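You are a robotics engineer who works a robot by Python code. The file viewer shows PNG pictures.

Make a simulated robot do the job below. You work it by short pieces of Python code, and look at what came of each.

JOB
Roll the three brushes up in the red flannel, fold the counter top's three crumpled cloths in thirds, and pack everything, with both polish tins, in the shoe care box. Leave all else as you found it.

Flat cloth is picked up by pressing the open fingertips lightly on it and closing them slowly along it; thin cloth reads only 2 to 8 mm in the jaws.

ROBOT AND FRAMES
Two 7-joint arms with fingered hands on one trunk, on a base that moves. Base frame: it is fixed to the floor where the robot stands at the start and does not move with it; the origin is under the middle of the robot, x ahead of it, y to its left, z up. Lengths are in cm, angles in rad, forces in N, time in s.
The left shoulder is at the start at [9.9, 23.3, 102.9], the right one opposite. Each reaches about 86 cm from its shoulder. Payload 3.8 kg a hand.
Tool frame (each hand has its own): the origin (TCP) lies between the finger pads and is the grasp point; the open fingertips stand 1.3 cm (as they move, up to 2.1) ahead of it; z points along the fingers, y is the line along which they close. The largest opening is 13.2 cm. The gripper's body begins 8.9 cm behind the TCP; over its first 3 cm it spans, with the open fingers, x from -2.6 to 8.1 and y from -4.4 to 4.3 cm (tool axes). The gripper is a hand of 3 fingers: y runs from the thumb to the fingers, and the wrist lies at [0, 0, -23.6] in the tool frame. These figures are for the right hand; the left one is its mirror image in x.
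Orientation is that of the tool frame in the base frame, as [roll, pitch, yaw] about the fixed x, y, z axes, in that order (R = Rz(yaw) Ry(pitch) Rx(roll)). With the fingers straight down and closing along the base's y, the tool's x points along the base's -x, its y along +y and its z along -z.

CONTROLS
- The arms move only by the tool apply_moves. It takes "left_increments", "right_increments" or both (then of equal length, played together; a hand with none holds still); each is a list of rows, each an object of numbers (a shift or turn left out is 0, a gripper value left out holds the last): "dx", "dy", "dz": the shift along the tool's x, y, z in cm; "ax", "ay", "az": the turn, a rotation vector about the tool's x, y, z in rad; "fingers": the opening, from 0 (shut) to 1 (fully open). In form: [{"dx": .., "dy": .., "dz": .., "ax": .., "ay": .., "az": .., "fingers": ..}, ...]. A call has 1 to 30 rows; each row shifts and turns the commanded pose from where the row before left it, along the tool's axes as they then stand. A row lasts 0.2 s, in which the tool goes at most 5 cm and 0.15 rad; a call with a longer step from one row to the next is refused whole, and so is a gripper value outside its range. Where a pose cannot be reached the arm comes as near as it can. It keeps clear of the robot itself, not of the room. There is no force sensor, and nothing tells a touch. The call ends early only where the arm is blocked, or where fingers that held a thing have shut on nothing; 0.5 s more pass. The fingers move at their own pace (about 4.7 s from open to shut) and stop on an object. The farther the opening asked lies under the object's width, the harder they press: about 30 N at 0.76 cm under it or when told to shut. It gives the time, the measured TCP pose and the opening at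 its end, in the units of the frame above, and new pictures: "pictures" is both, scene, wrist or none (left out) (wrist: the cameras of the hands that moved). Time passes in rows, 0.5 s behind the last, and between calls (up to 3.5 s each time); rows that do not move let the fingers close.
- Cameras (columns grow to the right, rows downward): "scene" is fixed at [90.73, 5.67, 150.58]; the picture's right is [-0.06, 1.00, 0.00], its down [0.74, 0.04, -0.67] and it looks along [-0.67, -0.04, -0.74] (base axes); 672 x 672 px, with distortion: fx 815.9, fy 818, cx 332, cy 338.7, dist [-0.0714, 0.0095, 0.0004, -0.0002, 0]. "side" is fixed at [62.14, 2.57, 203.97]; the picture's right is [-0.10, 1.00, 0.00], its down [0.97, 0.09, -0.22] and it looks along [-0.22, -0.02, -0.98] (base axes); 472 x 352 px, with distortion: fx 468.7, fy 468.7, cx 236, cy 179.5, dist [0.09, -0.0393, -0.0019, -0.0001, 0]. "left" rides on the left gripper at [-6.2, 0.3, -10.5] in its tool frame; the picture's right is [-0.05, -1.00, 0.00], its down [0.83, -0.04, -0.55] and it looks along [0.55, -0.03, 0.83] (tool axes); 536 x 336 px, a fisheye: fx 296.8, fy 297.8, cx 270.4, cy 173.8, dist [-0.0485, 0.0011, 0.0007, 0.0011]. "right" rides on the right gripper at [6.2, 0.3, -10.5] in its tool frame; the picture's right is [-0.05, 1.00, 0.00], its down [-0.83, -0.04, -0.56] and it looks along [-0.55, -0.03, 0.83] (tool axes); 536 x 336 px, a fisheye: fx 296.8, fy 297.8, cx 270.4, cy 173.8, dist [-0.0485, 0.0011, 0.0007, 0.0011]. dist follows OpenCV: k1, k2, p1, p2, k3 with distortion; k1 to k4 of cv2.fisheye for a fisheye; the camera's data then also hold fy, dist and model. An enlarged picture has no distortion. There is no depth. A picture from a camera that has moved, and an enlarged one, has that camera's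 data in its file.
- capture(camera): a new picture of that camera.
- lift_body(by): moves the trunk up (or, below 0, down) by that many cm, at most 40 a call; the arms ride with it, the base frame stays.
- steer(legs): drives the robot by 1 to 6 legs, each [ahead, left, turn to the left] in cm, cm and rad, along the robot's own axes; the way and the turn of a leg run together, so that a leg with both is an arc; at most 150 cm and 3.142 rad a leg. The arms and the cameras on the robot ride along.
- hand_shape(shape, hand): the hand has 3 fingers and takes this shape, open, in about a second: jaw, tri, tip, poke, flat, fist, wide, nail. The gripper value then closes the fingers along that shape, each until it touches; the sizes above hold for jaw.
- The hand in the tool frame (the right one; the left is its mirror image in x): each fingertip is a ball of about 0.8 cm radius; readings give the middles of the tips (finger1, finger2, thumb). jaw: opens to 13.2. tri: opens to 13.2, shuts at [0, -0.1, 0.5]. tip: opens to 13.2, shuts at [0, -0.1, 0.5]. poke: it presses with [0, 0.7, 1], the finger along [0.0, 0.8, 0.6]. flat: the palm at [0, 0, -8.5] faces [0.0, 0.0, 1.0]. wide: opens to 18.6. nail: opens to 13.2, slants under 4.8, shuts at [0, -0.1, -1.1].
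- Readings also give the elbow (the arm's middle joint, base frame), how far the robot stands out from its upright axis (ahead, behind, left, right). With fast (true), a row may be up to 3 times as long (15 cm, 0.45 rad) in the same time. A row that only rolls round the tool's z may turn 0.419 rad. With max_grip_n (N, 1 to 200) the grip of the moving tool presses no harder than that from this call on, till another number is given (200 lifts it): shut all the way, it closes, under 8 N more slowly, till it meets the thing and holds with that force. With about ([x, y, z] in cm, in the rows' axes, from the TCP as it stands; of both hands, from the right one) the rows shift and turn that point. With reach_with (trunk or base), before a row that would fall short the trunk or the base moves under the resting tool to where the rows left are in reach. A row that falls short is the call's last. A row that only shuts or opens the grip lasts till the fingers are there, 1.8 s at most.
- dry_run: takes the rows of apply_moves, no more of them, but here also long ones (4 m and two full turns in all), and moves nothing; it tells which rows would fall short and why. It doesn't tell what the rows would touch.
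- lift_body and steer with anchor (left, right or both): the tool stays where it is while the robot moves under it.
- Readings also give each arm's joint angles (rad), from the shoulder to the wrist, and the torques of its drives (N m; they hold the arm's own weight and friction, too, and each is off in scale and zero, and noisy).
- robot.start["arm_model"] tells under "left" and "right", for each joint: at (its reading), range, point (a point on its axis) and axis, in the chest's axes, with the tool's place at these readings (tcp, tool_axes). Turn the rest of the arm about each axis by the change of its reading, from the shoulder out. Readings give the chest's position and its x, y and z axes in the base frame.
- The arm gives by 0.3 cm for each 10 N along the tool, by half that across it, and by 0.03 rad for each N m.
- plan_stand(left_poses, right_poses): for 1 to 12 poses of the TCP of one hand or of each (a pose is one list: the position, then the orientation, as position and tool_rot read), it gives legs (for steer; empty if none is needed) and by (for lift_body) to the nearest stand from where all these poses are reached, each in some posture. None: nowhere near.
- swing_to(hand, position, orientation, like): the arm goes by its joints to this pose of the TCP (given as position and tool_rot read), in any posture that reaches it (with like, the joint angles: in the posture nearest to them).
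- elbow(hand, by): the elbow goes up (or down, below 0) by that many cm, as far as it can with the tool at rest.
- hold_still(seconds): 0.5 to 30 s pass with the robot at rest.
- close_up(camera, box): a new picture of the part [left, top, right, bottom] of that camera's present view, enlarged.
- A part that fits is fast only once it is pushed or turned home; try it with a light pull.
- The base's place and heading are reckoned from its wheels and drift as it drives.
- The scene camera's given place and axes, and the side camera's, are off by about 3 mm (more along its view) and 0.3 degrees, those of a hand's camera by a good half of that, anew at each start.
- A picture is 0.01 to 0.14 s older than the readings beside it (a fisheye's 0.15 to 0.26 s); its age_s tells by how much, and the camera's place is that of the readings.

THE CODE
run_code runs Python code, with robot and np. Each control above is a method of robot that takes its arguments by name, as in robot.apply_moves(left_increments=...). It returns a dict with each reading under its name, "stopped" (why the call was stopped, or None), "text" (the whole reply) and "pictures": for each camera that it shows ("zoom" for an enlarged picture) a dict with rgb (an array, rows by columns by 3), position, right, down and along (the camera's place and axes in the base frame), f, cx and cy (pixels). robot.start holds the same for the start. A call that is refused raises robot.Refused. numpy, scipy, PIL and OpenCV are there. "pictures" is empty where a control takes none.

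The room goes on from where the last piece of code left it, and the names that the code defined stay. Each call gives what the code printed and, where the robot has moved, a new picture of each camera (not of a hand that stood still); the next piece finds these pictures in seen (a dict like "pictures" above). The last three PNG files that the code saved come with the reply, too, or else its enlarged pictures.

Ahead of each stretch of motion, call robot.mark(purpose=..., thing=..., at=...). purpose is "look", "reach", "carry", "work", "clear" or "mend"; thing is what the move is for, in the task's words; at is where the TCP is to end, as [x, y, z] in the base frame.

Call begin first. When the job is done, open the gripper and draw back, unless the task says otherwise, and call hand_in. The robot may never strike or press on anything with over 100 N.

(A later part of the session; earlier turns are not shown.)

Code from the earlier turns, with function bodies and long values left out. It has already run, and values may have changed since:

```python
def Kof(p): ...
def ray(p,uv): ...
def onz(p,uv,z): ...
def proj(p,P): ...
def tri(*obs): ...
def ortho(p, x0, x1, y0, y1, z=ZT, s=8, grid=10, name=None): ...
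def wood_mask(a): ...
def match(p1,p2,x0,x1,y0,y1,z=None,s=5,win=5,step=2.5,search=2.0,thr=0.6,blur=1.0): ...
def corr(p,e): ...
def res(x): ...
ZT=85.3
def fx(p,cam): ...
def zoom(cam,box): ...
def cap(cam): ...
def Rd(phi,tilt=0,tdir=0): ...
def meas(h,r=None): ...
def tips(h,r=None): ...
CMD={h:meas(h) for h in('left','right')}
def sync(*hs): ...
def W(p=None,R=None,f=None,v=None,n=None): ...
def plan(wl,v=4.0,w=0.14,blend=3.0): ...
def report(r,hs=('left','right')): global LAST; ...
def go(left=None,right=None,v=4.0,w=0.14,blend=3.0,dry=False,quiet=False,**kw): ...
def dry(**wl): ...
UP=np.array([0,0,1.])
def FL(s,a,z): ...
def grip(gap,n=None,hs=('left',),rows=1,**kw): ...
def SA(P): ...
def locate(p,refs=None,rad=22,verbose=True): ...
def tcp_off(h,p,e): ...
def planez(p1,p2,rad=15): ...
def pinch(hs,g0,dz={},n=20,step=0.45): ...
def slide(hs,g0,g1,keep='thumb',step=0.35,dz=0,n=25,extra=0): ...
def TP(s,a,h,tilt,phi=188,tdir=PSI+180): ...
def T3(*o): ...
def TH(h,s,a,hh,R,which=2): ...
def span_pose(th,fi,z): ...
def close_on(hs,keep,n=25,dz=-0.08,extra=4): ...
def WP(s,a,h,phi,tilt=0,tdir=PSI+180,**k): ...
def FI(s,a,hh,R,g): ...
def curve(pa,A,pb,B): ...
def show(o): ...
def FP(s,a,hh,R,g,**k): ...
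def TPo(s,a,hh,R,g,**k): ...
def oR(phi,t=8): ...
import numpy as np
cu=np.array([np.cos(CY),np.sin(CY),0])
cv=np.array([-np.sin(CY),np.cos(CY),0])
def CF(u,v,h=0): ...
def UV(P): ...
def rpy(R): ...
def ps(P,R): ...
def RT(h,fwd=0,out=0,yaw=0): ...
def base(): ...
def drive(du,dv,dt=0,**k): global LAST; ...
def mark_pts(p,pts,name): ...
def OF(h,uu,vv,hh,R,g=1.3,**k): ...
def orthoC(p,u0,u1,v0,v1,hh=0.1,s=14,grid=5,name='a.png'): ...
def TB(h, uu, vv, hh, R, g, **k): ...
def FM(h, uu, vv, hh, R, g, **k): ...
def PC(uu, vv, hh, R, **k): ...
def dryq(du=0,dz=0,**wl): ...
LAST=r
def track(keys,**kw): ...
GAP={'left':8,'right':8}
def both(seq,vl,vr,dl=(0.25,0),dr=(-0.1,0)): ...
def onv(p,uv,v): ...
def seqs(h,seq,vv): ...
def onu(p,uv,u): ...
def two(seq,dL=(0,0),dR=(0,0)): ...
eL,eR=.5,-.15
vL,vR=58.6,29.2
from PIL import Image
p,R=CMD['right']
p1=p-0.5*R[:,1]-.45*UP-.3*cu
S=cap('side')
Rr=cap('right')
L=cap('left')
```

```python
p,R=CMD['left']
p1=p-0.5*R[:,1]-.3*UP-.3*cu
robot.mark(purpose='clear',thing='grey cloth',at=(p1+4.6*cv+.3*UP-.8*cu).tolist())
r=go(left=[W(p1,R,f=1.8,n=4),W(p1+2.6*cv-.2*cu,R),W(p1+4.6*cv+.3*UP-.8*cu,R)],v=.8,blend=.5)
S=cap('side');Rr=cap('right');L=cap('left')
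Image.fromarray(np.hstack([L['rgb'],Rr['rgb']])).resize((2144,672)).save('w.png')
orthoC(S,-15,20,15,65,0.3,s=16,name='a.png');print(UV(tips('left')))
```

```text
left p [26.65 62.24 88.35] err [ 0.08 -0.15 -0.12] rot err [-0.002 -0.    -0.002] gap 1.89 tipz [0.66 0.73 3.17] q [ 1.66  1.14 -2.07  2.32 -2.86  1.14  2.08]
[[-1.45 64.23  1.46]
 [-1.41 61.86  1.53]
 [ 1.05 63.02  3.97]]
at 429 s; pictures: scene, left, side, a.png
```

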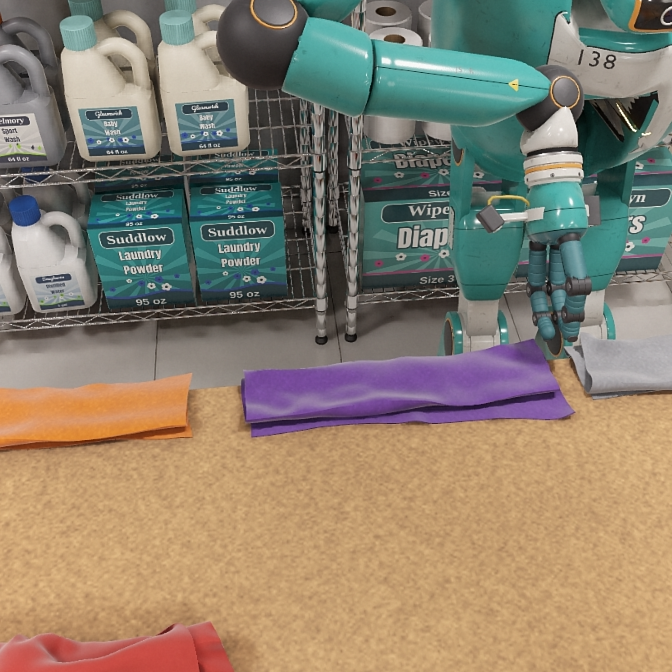

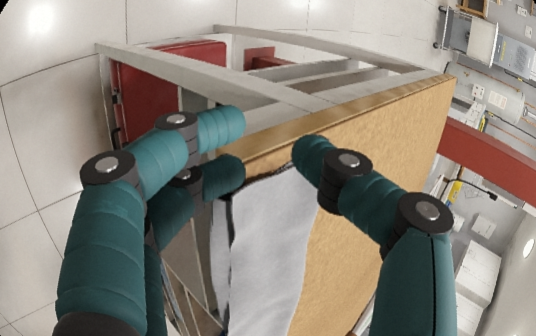

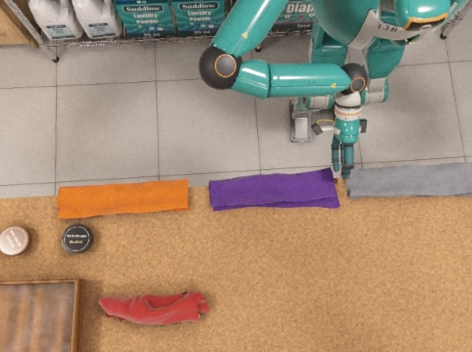

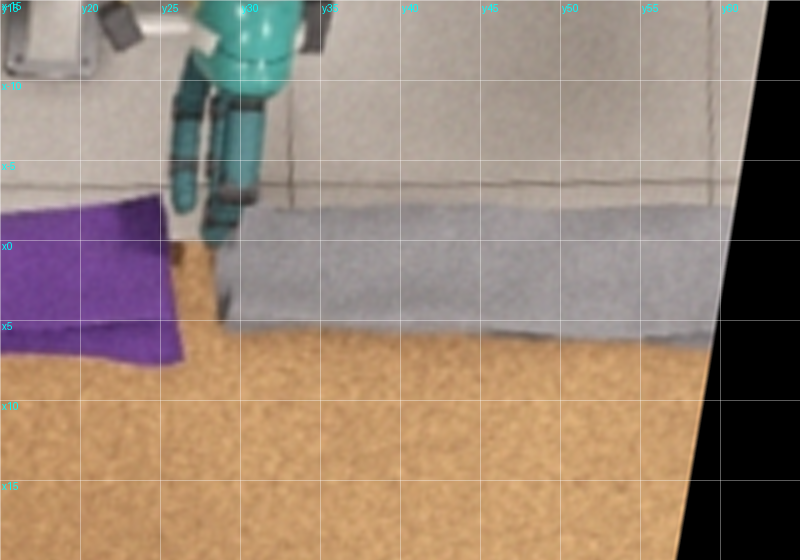

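```python
ZL=zoom('left',[170,120,370,320]);ZR=zoom('right',[200,80,400,280])
a=np.array(Image.fromarray(ZL['rgb']).resize((800,800)));b=np.array(Image.fromarray(ZR['rgb']).resize((800,800)))
print(ZL['rgb'].shape)
Image.fromarray(np.hstack([a,b])).save('w.png')
orthoC(L,-8,12,40,68,0.5,s=25,name='a.png');orthoC(Rr,-8,12,20,48,0.5,s=25,name='b.png')
```

```text
(536, 536, 3)
at 429 s; pictures: w.png, a.png, b.png
```

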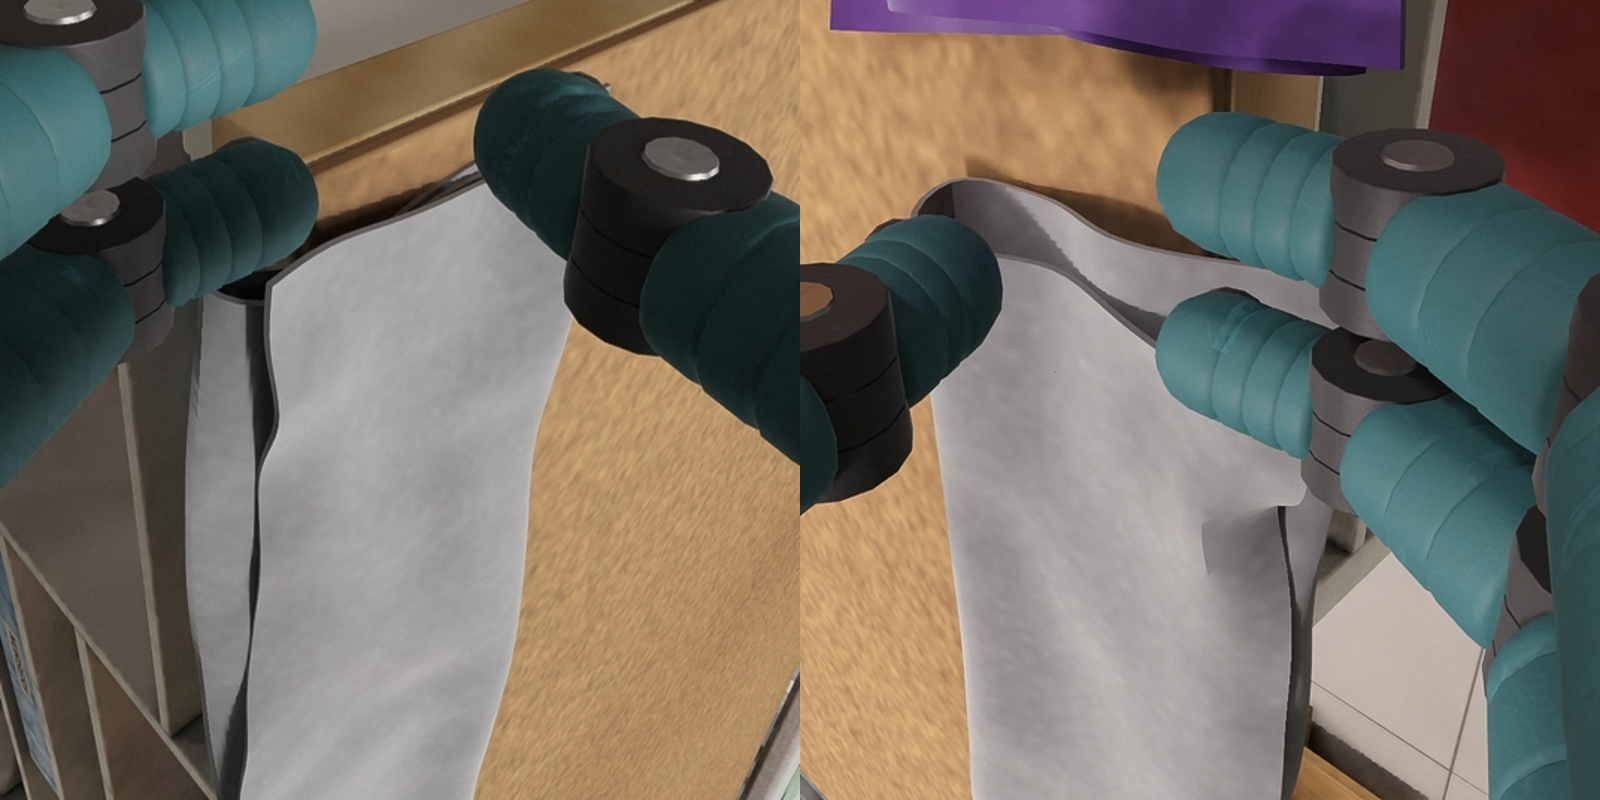

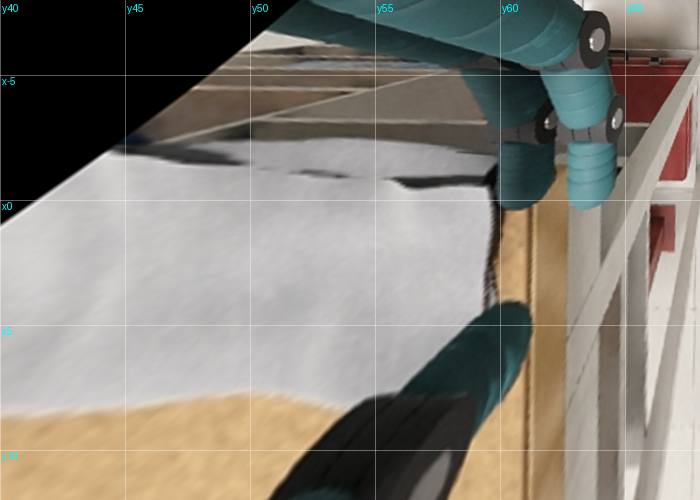

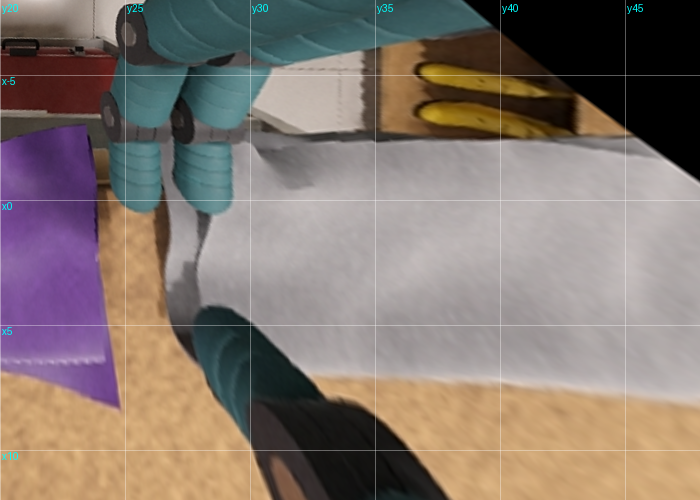

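```python
print(robot.start['arm_model']['left'])
vR,vL=29.8,57.0
def under(h,e,vv,g=4.6,out=3.9,low=-1.9):
    R=RT(h,46)
    return [FM(h,e-out,vv,low,R,g,f=g),FM(h,e-1.1,vv,low+.1,R,g,f=g)]
wr=[FM('right',eR-4.0,26.8,1.8,RT('right',46),3.2,f=3.2)]+under('right',eR,vR)
wl=[FM('left',eL-4.1,61.0,1.3,RT('left',46),3.2,f=3.2)]+under('left',eL,vL)
dryq(left=wl,right=wr)
```

```text
{'at': [2.35358, 1.33483, -1.33675, 1.90625, -1.1685, 1.70815, -0.44506], 'range': [[-1.15192, 2.96706], [-0.40143, 2.56563], [-2.56563, 2.56563], [0.03491, 2.51327], [-2.86234, 2.86234], [-2.00713, 2.00713], [-3.00197, 3.00197]], 'point': [[2.0, 17.39, 0.0], [3.45, 23.26, 3.32], [6.95, 30.18, 9.11], [16.39, 44.25, 24.3], [20.55, 37.05, 29.82], [26.34, 18.96, 36.79], [29.24, 18.93, 32.12]], 'axis': [[0.0, -0.9553, -0.2955], [-0.7052, -0.2095, 0.6773], [-0.3621, -0.7149, -0.5982], [0.8273, 0.0491, -0.5595], [-0.2862, 0.894, -0.3447], [0.7687, 0.4291, 0.4744], [-0.5275, 0.0056, 0.8496]], 'slides': [False, False, False, False, False, False, False], 'tcp': [38.81, 18.83, 16.71], 'tool_axes': [[-0.8496, 0.0017, -0.5275], [0.0044, 1.0, -0.0039], [0.5275, -0.0056, -0.8496]]}
ok
at 429 s; pictures: scene, side
```

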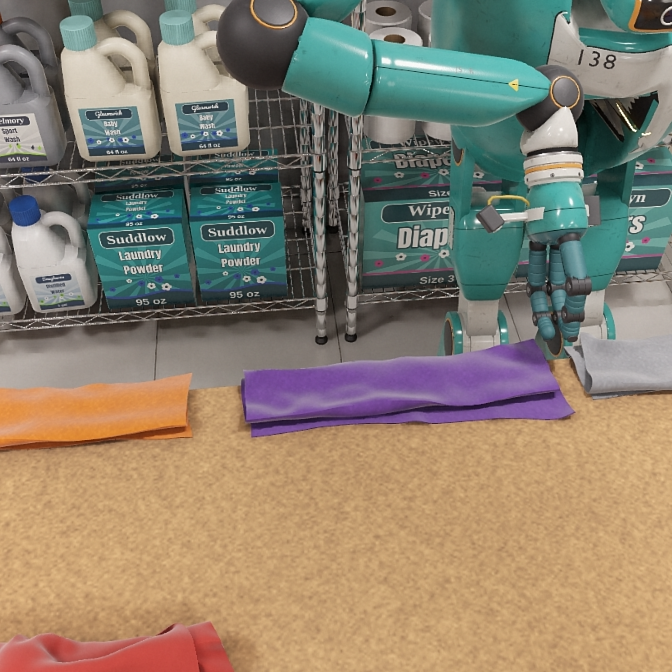

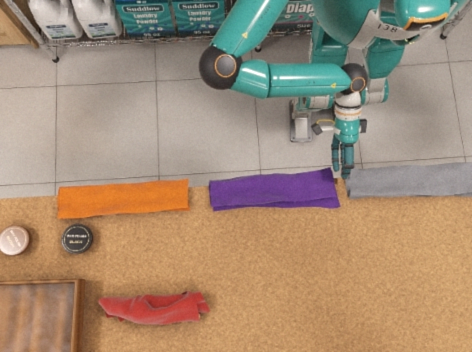

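```python
robot.mark(purpose='reach',thing='grey cloth',at=wr[-1]['p'].tolist())
wr[0]['f']=4.6;wl[0]['f']=4.6
r=go(left=wl[:2],right=wr[:2],v=1.0,blend=1.0)
def both(name='w.png'):
    global L,Rr
    L=cap('left');Rr=cap('right');Image.fromarray(np.hstack([L['rgb'],Rr['rgb']])).resize((1608,504),Image.LANCZOS).save(name)
both();print(UV(tips('left')),UV(tips('right')))
```

```text
left p [26.65 55.98 85.88] err [ 0.13 -0.12 -0.13] rot err [-0.005  0.001 -0.   ] gap 4.59 tipz [-2.77 -2.88  1.79] q [ 1.49  0.94 -1.88  2.28 -2.85  1.35  2.07]
right p [30.11 29.13 85.93] err [ 0.12  0.01 -0.08] rot err [-0.     0.003 -0.003] gap 4.56 tipz [-2.73 -2.71  1.95] q [ 1.18  0.84 -1.5   2.26  0.27 -1.55 -1.34]
[[-3.16 58.06 -1.97]
 [-3.18 55.61 -2.08]
 [ 1.14 56.84  2.59]] [[-3.91 28.63 -1.93]
 [-3.86 30.95 -1.91]
 [ 0.42 29.83  2.75]]
at 432 s; pictures: scene, right, left, side, w.png
```

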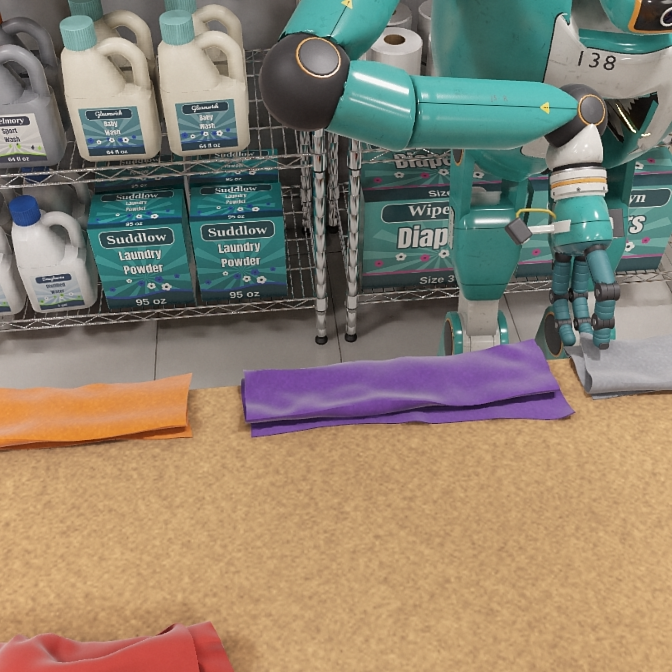

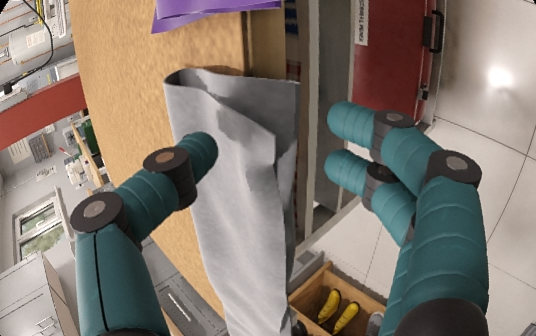

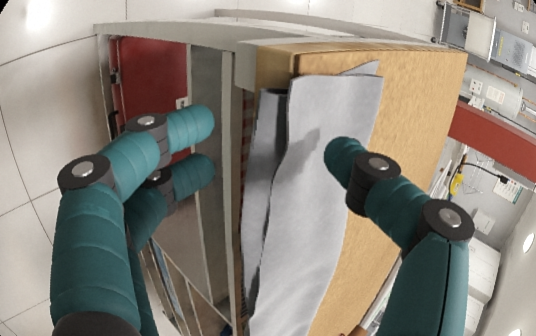

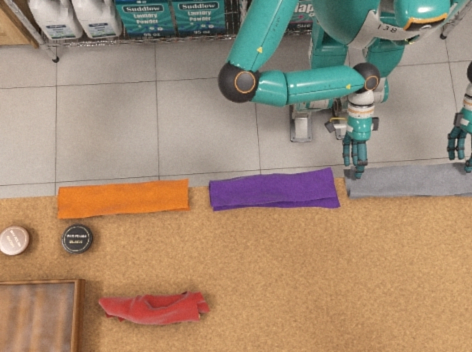

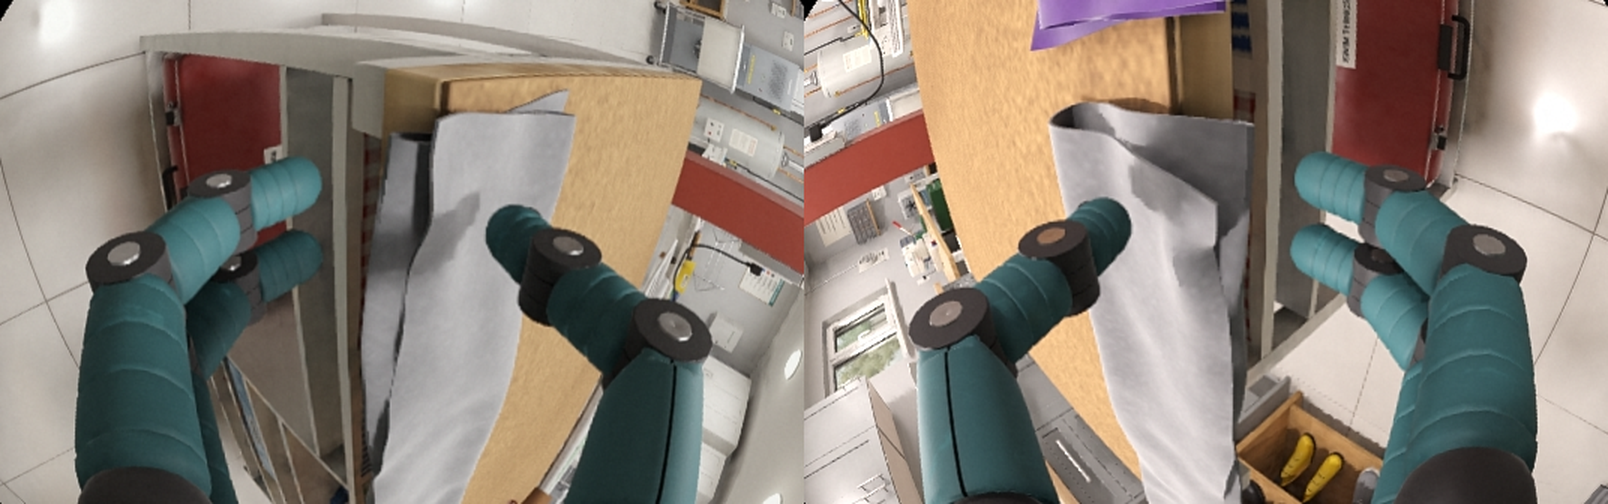

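```python
ZL2=zoom('left',[200,40,400,240]);ZR2=zoom('right',[170,40,370,240])
Image.fromarray(np.hstack([ZL2['rgb'],ZR2['rgb']])).resize((1608,804),Image.LANCZOS).save('w.png')
print('edge',UV(onz(L,[293,63],ZT)),UV(onz(Rr,[249,60],ZT)))
print('camL',UV(L['position']),'camR',UV(Rr['position']))
```

```text
edge [ 0.22 60.42  0.  ] [-0.57 26.05  0.  ]
camL [-9.16 62.99  7.61] camR [-9.95 23.62  7.72]
at 432 s; pictures: w.png
```

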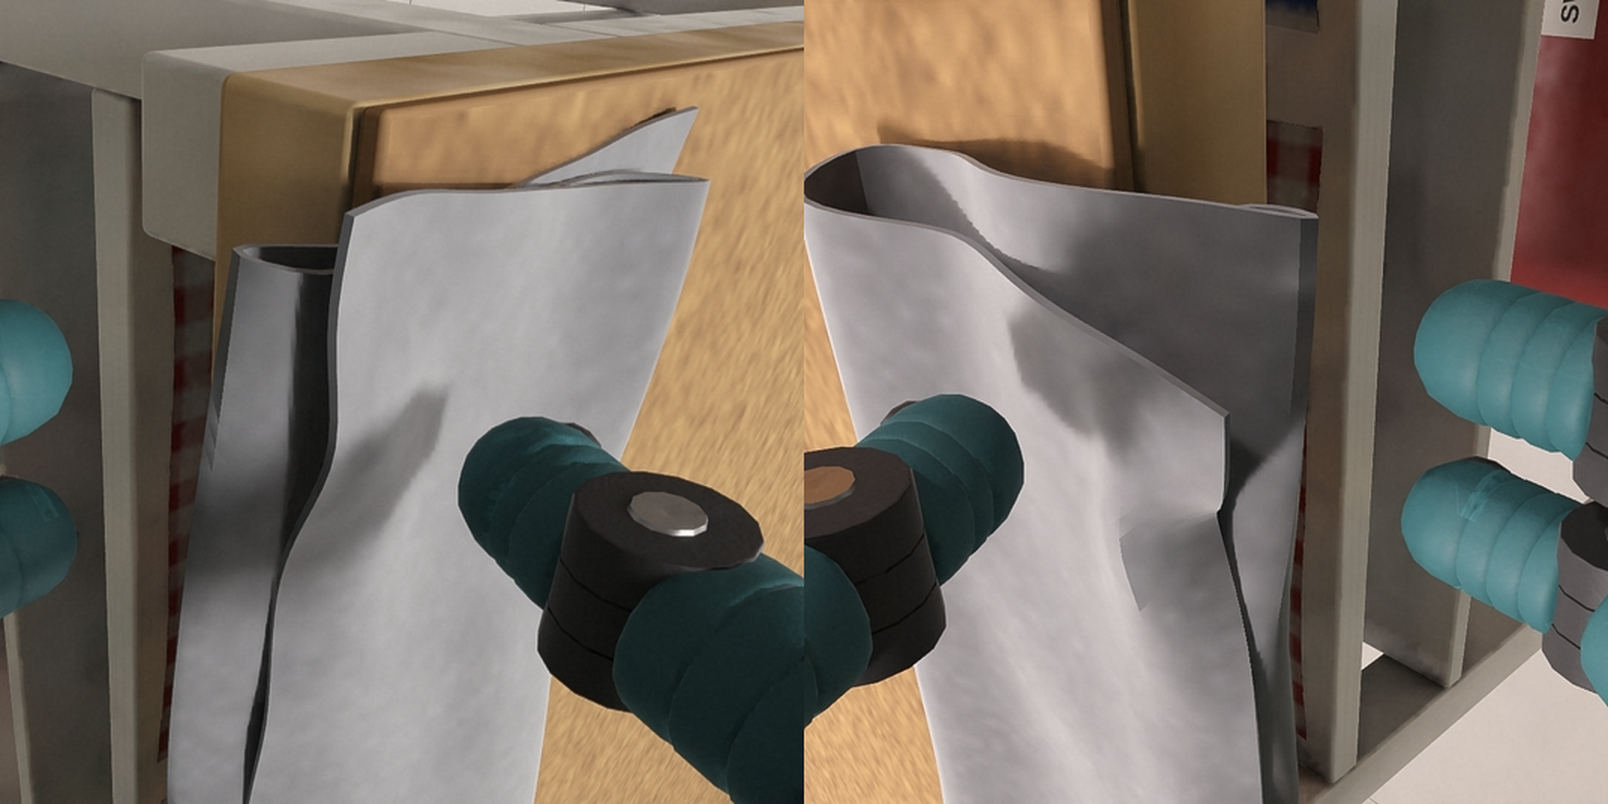

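```python
k1=536/800;k2=536/804
def T2(a,b):
    X,e=tri(a,b);return UV(X).tolist(),e
print('L top corner',T2((ZL,[270*k1,285*k1]),(ZL2,[349*k2,214*k2])))
print('L fold',T2((ZL,[203*k1,291*k1]),(ZL2,[235*k2,247*k2])))
print('L notch',T2((ZL,[262*k1,480*k1]),(ZL2,[283*k2,570*k2])))
print('R crease',T2((ZR,[(1281-800)*k1,506*k1]),(ZR2,[(1220-804)*k2,512*k2])))
print('R corner', onv(ZR2,[(1228-804)*k2,413*k2],28.6),onv(ZR2,[(1228-804)*k2,413*k2],29.0), 'fold',onv(ZR2,[(1317-804)*k2,215*k2],26.6))
print('edges',UV(onz(ZL2,[352*k2,140*k2],ZT-.1)),UV(onz(ZR2,[(1133-804)*k2,100*k2],ZT-.1)))
print('bottom of face',onu(ZL2,[222*k2,140*k2],0.3),onu(ZR2,[(1265-804)*k2,100*k2],-.4))
```

```text
L top corner ([-0.98, 60.07, 1.06], [0.06, 0.06])
L fold ([-1.4, 59.51, -0.08], [0.09, 0.09])
L notch ([-0.71, 55.18, 0.35], [0.08, 0.08])
R crease ([-1.75, 30.62, 0.1], [0.07, 0.07])
R corner [-2.74 28.6   0.77] [-2.16 29.    0.21] fold [-3.30e+00  2.66e+01 -1.00e-02]
edges [ 0.3  60.43 -0.1 ] [-0.58 25.84 -0.1 ]
bottom of face [ 0.3  60.03 -2.2 ] [-0.4  26.24 -2.38]
at 432 s; pictures: none, as the robot has not moved
```

```python
eL,eR=0.3,-0.5;vR,vL=30.8,57.0
GAP['left']=GAP['right']=4.6
def keysA(h,e,vv,hp,land=1.55):
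    R=RT(h,46)
    return [((e+land+.45,vv,1.75),3.5,R,4),((e+land,vv,hp),2.35,R,3),((e+.85,vv,hp),1.3,R,3)]
robot.mark(purpose='reach',thing='grey cloth',at=CF(eR-.3,vR,1.2).tolist())
r=track({'left':keysA('left',eL,vL,1.15),'right':keysA('right',eR,vR,1.05)})
both()
```

```text
left p [28.01 56.29 85.6 ] err [ 0.15 -0.02 -0.04] rot err [-0.005 -0.002 -0.   ] gap 1.61 tipz [-1.41 -1.42  0.18] q [ 1.5   0.94 -1.89  2.23 -2.85  1.31  2.06]
right p [31.3  30.34 85.59] err [0.27 0.05 0.05] rot err [ 0.002 -0.001 -0.004] gap 1.4 tipz [-1.41 -1.37  0.13] q [ 1.19  0.81 -1.5   2.19  0.28 -1.52 -1.35]
left [[-0.52, 58.13, -0.61], [-0.61, 55.71, -0.62], [0.94, 56.98, 0.98]] [[-1.18, 0.97, 0.3], [1.24, 1.05, 0.25], [-0.02, -1.19, 0.25]]
right [[-1.23, 29.6, -0.61], [-1.17, 32.04, -0.57], [0.19, 30.84, 0.93]] [[1.21, 0.98, 0.28], [-1.23, 0.92, 0.29], [-0.04, -1.11, 0.23]]
at 435 s; pictures: scene, right, left, side, w.png
```

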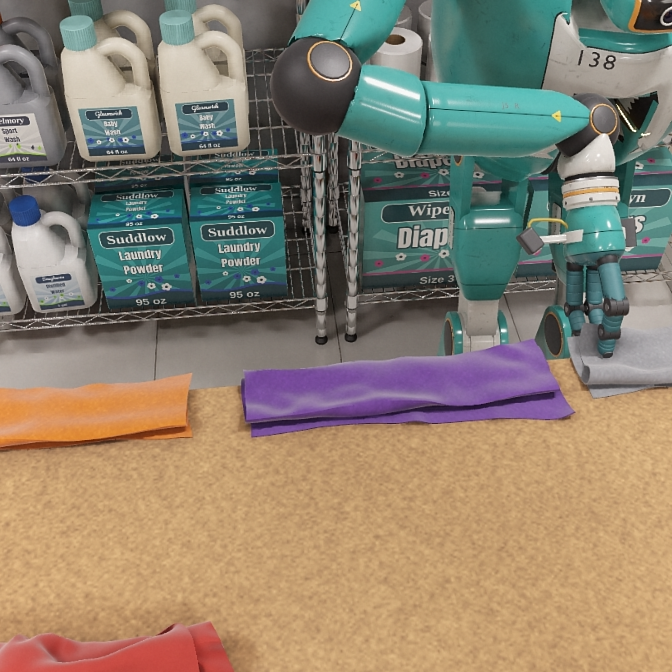

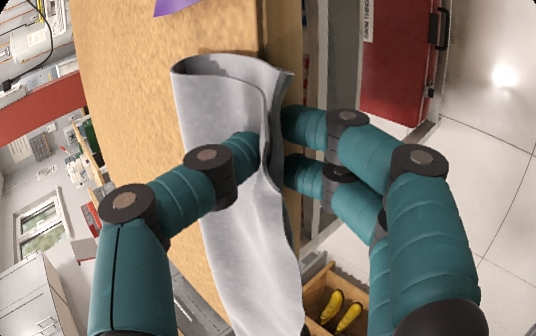

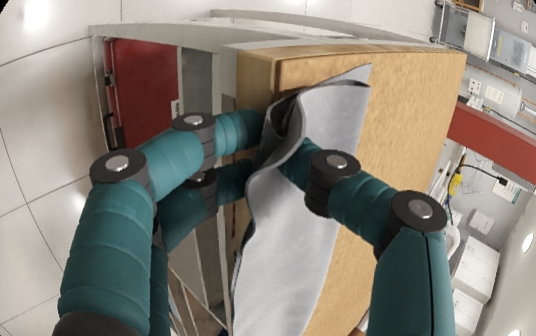

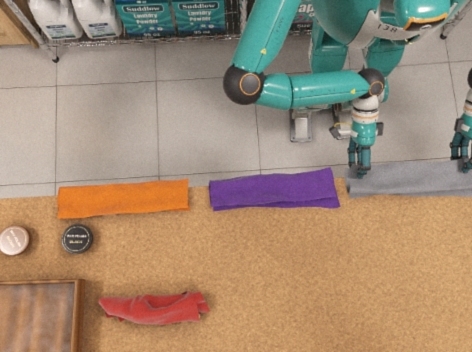

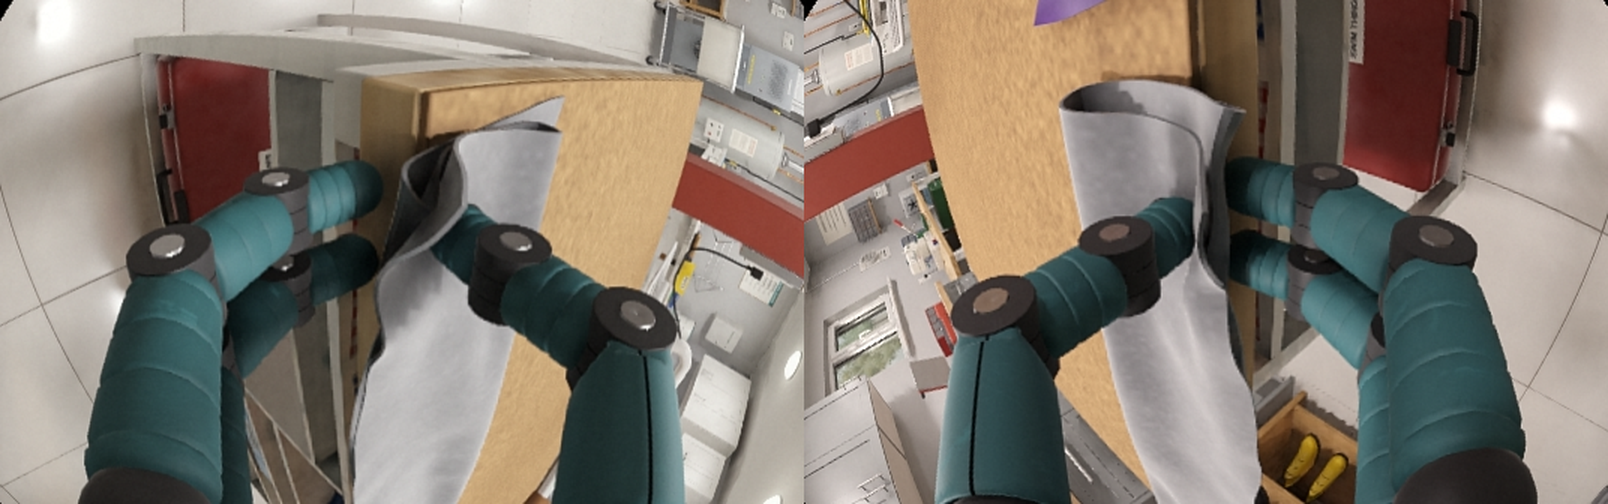

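```python
c=robot.capture(camera='left');print([k for k in c.keys()]);print(c['text'][:900])
def zz(bl=[190,50,390,250],br=[170,40,370,240]):
    global ZL,ZR
    ZL=zoom('left',bl);ZR=zoom('right',br)
    Image.fromarray(np.hstack([ZL['rgb'],ZR['rgb']])).resize((1608,804),Image.LANCZOS).save('w.png')
zz()
```

```text
['stopped', 'text', 'taken', 'pictures']
taken
at 435 s; pictures: w.png
```

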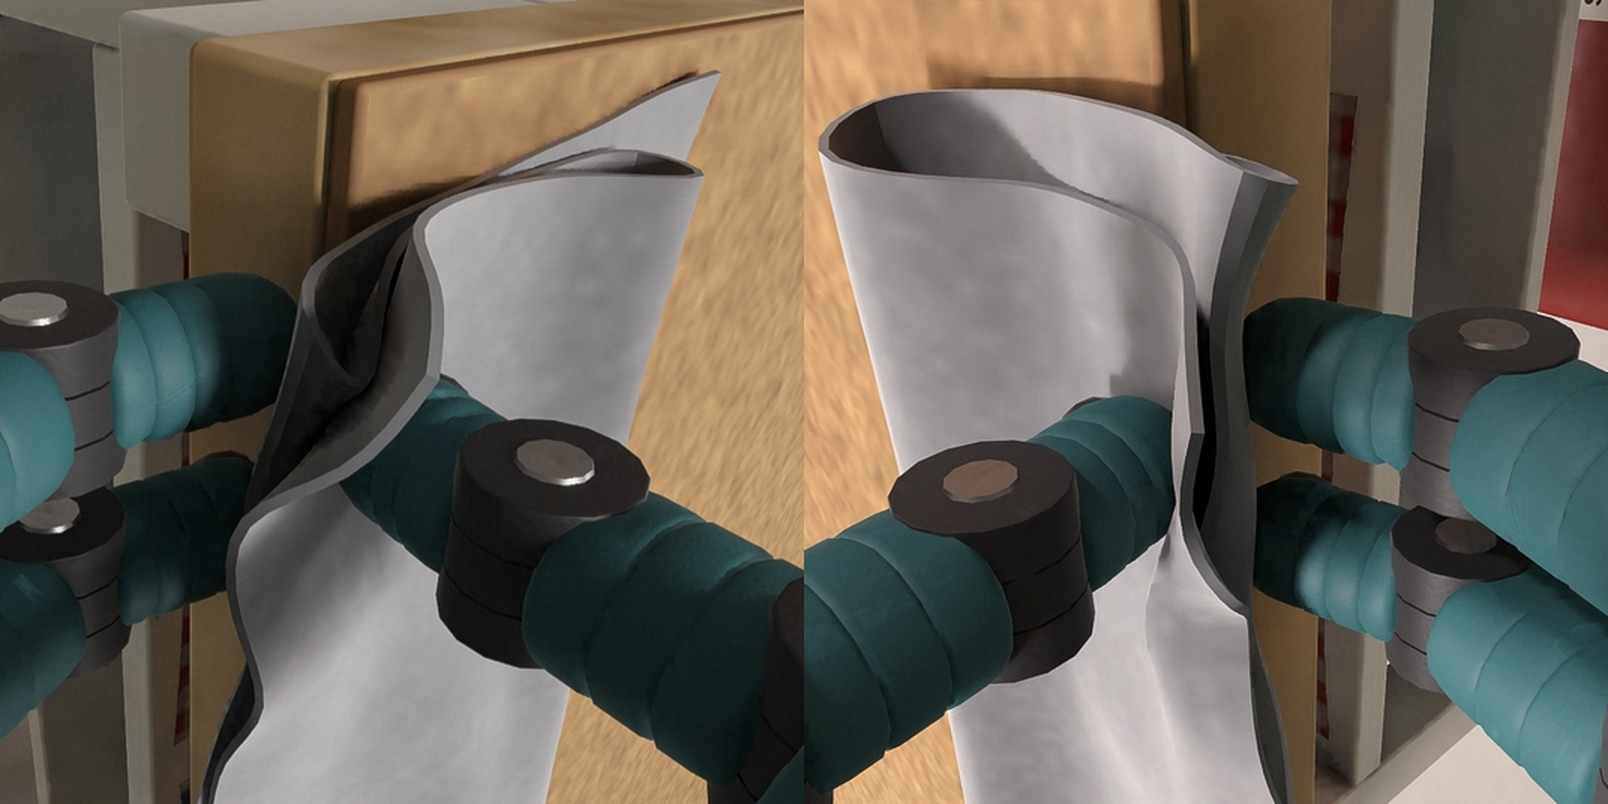

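```python
def keysB(h,e,vv):
    R=RT(h,46)
    return [((e+.5,vv,1.2),.4,R,2),((e+.45,vv,1.6),-.35,R,2),((e+.45,vv,1.65),-.35,R,2)]
r=track({'left':keysB('left',eL,vL),'right':keysB('right',eR,vR)},max_grip_n=15)
zz()
```

```text
left p [28.12 56.22 86.58] err [ 0.09 -0.12 -0.15] rot err [-0.005 -0.001 -0.   ] gap 0.65 tipz [-0.28 -0.27  0.91] q [ 1.52  0.95 -1.87  2.24 -2.82  1.31  2.05]
right p [31.31 30.35 86.7 ] err [ 0.11  0.03 -0.03] rot err [-0.001  0.004 -0.003] gap 0.65 tipz [-0.25 -0.29  1.13] q [ 1.21  0.82 -1.48  2.21  0.31 -1.54 -1.36]
left [[-0.27, 58.08, 0.52], [-0.18, 55.74, 0.53], [0.7, 56.88, 1.71]] [[-1.21, 0.75, 0.31], [1.13, 0.69, 0.37], [-0.01, -0.77, 0.18]]
right [[-1.04, 29.64, 0.55], [-1.09, 31.98, 0.51], [0.08, 30.83, 1.93]] [[1.18, 0.82, 0.37], [-1.16, 0.89, 0.36], [-0.02, -0.95, 0.21]]
at 437 s; pictures: scene, right, left, side, w.png
```

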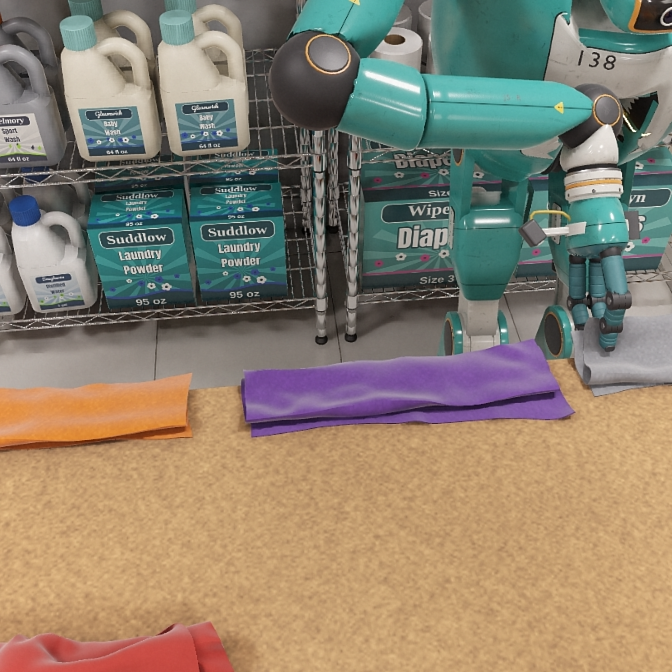

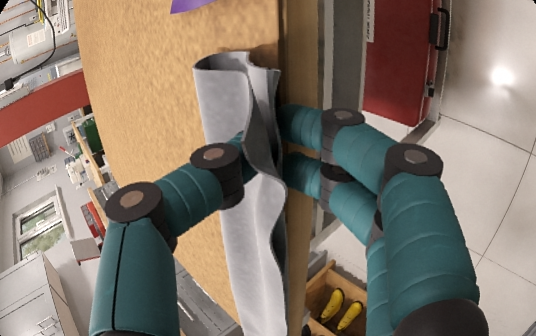

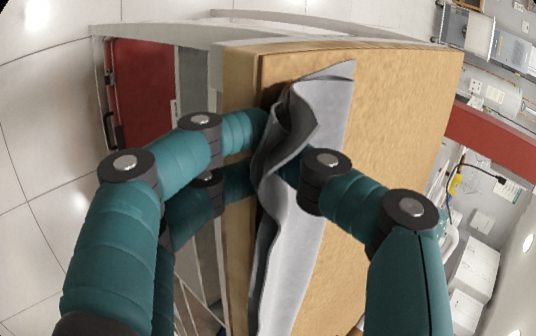

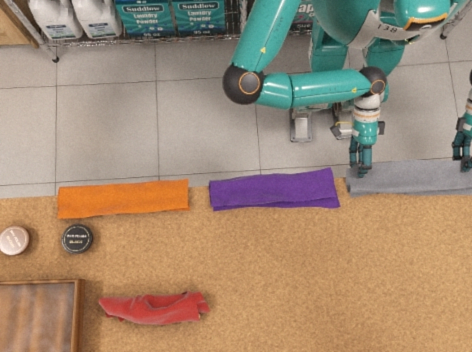

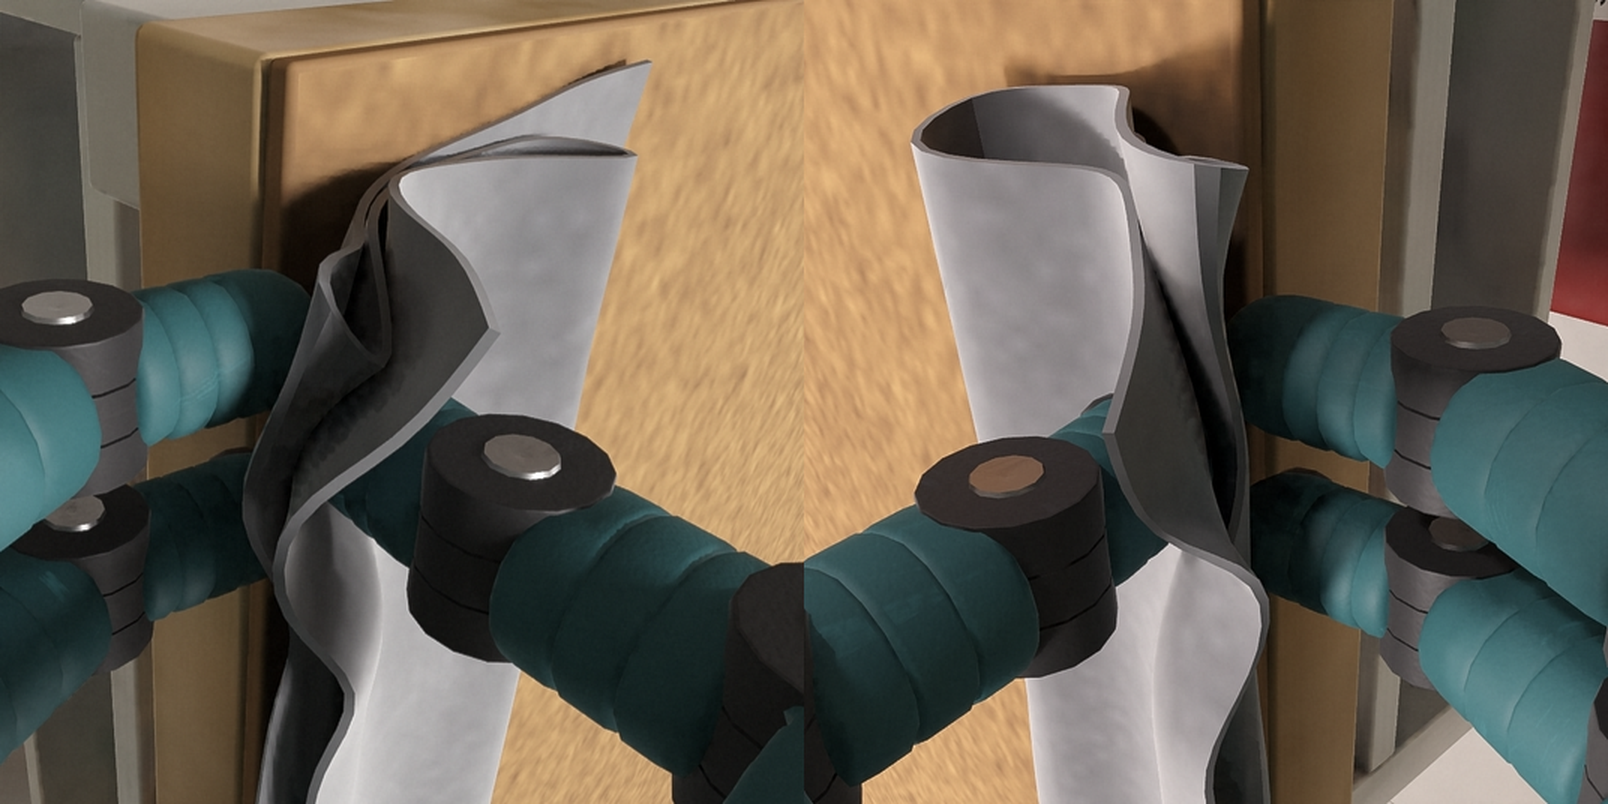

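```python
sq=two([(.6,3.2,46),(3,7,44),(6,11,42),(9.5,15.5,40)])
if dryq(**sq):
    robot.mark(purpose='carry',thing='grey cloth',at=sq['right'][-1]['p'].tolist())
    r=go(**sq,v=1.5)
    both()
```

```text
ok
left p [ 37.52  57.67 101.01] err [ 0.05 -0.11 -0.13] rot err [ 0.001 -0.003 -0.002] gap 0.53 tipz [14.05 14.16 15.24] q [ 1.89  1.07 -1.75  2.   -2.14  1.06  1.57]
right p [ 40.74  31.82 101.02] err [ 0.09  0.06 -0.12] rot err [0.001 0.006 0.002] gap 0.65 tipz [14.11 14.08 15.37] q [ 1.51  0.91 -1.23  1.97  0.89 -1.44 -1.71]
at 441 s; pictures: scene, right, left, side, w.png
```

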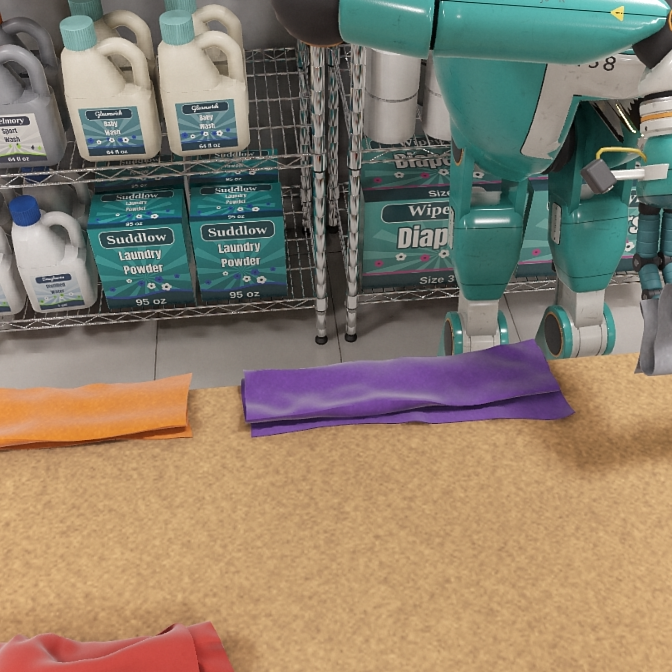

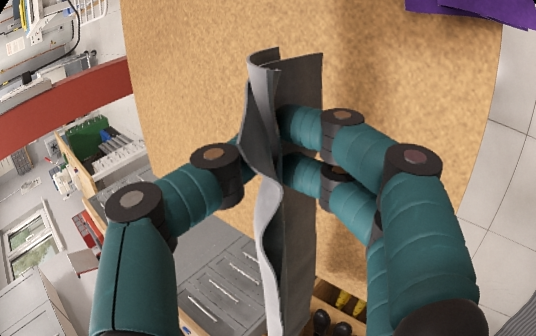

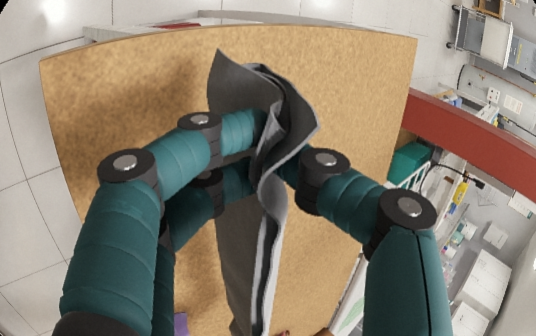

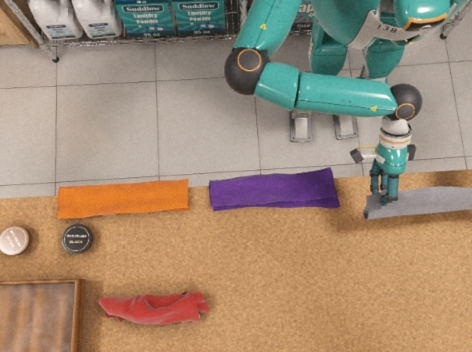

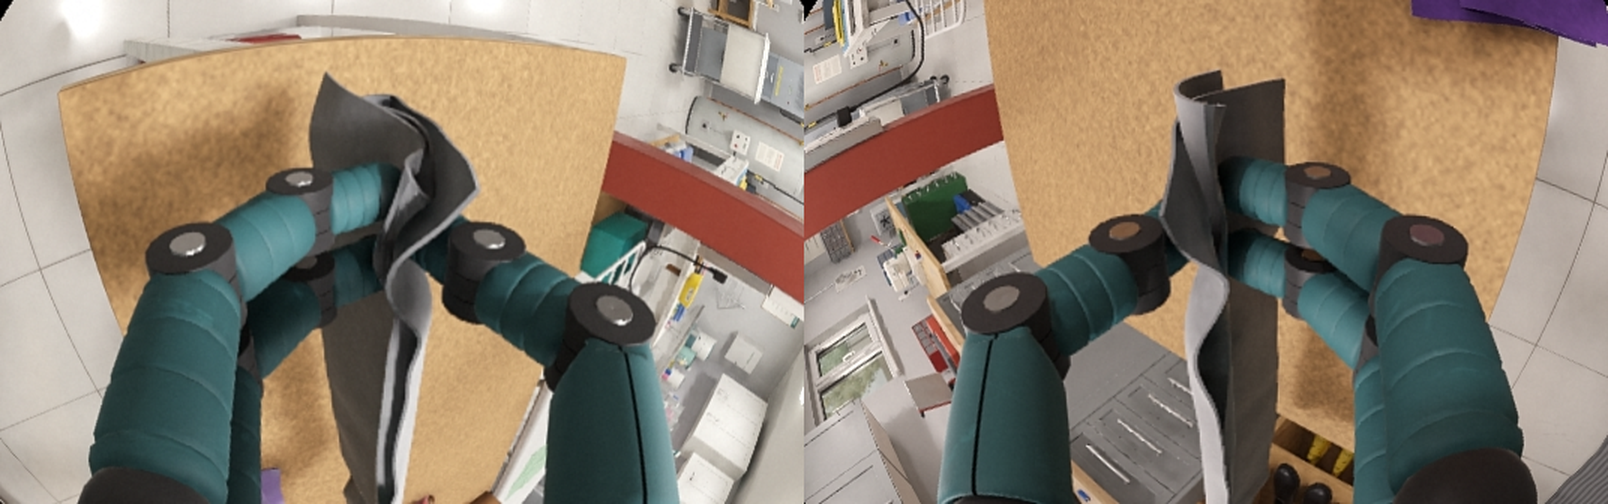

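```python
S=cap('side')
for uv in [(0,190),(0,150),(0,100),(0,48),(35,48),(55,60),(236,40)]:
    print(uv,UV(onz(S,uv,0)))
print(base(),LAST['stands out'],LAST['right_elbow'] if 'right_elbow' in LAST else [k for k in LAST])
Z=zoom('side',[0,200,150,350]);Image.fromarray(Z['rgb']).resize((900,900)).save('z.png');print(Z['rgb'].shape)
```

```text
(0, 190) [ -21.12 -100.78  -85.3 ]
(0, 150) [ -39.24 -101.61  -85.3 ]
(0, 100) [ -62.78 -102.56  -85.3 ]
(0, 48) [ -88.29 -103.44  -85.3 ]
(35, 48) [-87.71 -87.72 -85.3 ]
(55, 60) [-81.35 -78.59 -85.3 ]
(236, 40) [-87.45   5.75 -85.3 ]
[-4.619e+01  4.091e+01  4.000e-03] [58.0, 28.0, 48.0, 45.0] [21.72, -0.12, 119.6]
(351, 472, 3)
at 441 s; pictures: z.png
```

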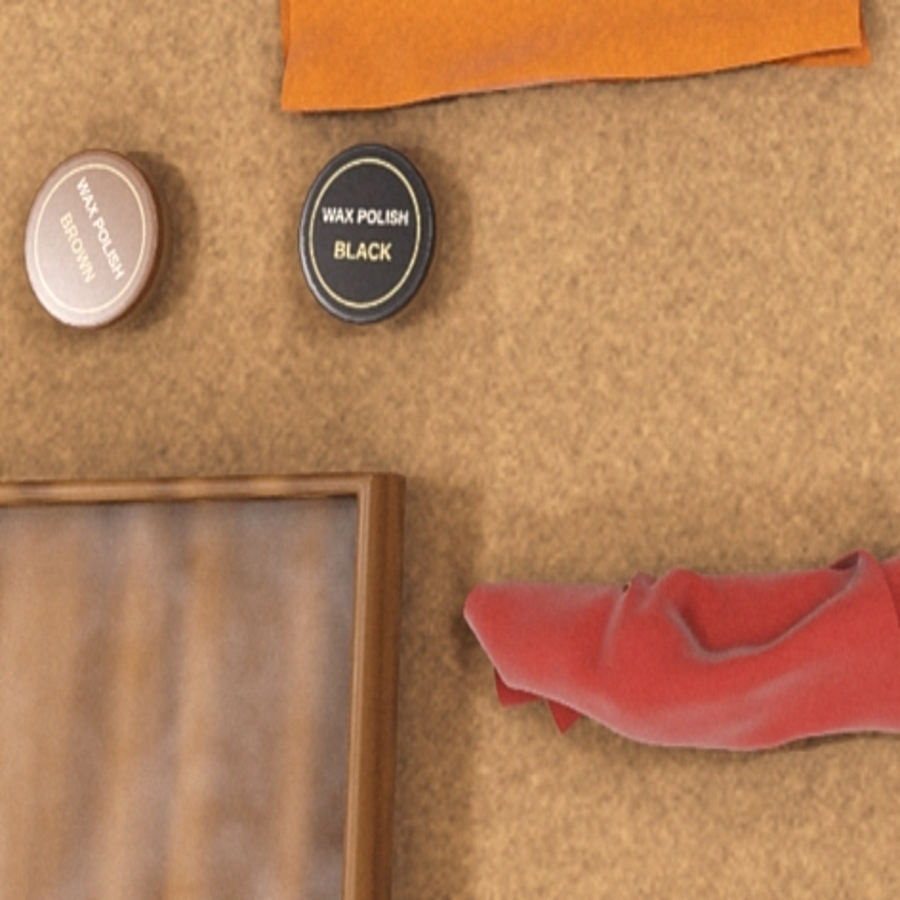

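```python
for u_ in (36,40,43,46):
    print(u_,end=' ');dryq(**two([(u_,9,42),(u_-6,2.8,46)]))
```

```text
36 ['left hand would fall short: row 1 (row 1: the arm is stretched; short by 2.6 cm and 0.0 rad; another posture of the arm reaches the last pose; with reach_with the robot l', 'right hand would fall short: row 1 (row 1: the arm is stretched; short by 2.5 cm and 0.0 rad; another posture of the arm reaches the last pose; with reach_with the robot ']
40 ['left hand would fall short: row 1, 2 (row 1: the arm is stretched; short by 6.5 cm and 0.0 rad; the last pose is in reach with the trunk moved by -5.0 cm; with reach_with', 'right hand would fall short: row 1, 2 (row 1: the arm is stretched; short by 6.6 cm and 0.0 rad; the last pose is in reach with the trunk moved by -10.0 cm; with reach_wi']
43 ['left hand would fall short: row 1, 2 (row 1: the arm is stretched; short by 9.5 cm and 0.0 rad; the last pose is in reach with the trunk moved by -15.0 cm; with reach_wit', 'right hand would fall short: row 1, 2 (row 1: the arm is stretched; short by 9.6 cm and 0.0 rad; the last pose is in reach with the trunk moved by -15.0 cm; with reach_wi']
46 ['left hand would fall short: row 1, 2 (row 1: the arm is stretched; short by 12.5 cm and 0.0 rad; the last pose is in reach with the trunk moved by -10.0 cm; with reach_wi', 'right hand would fall short: row 1, 2 (row 1: the arm is stretched; short by 12.6 cm and 0.0 rad; the last pose is in reach with the trunk moved by -10.0 cm; with reach_w']
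at 441 s; pictures: scene, side
```

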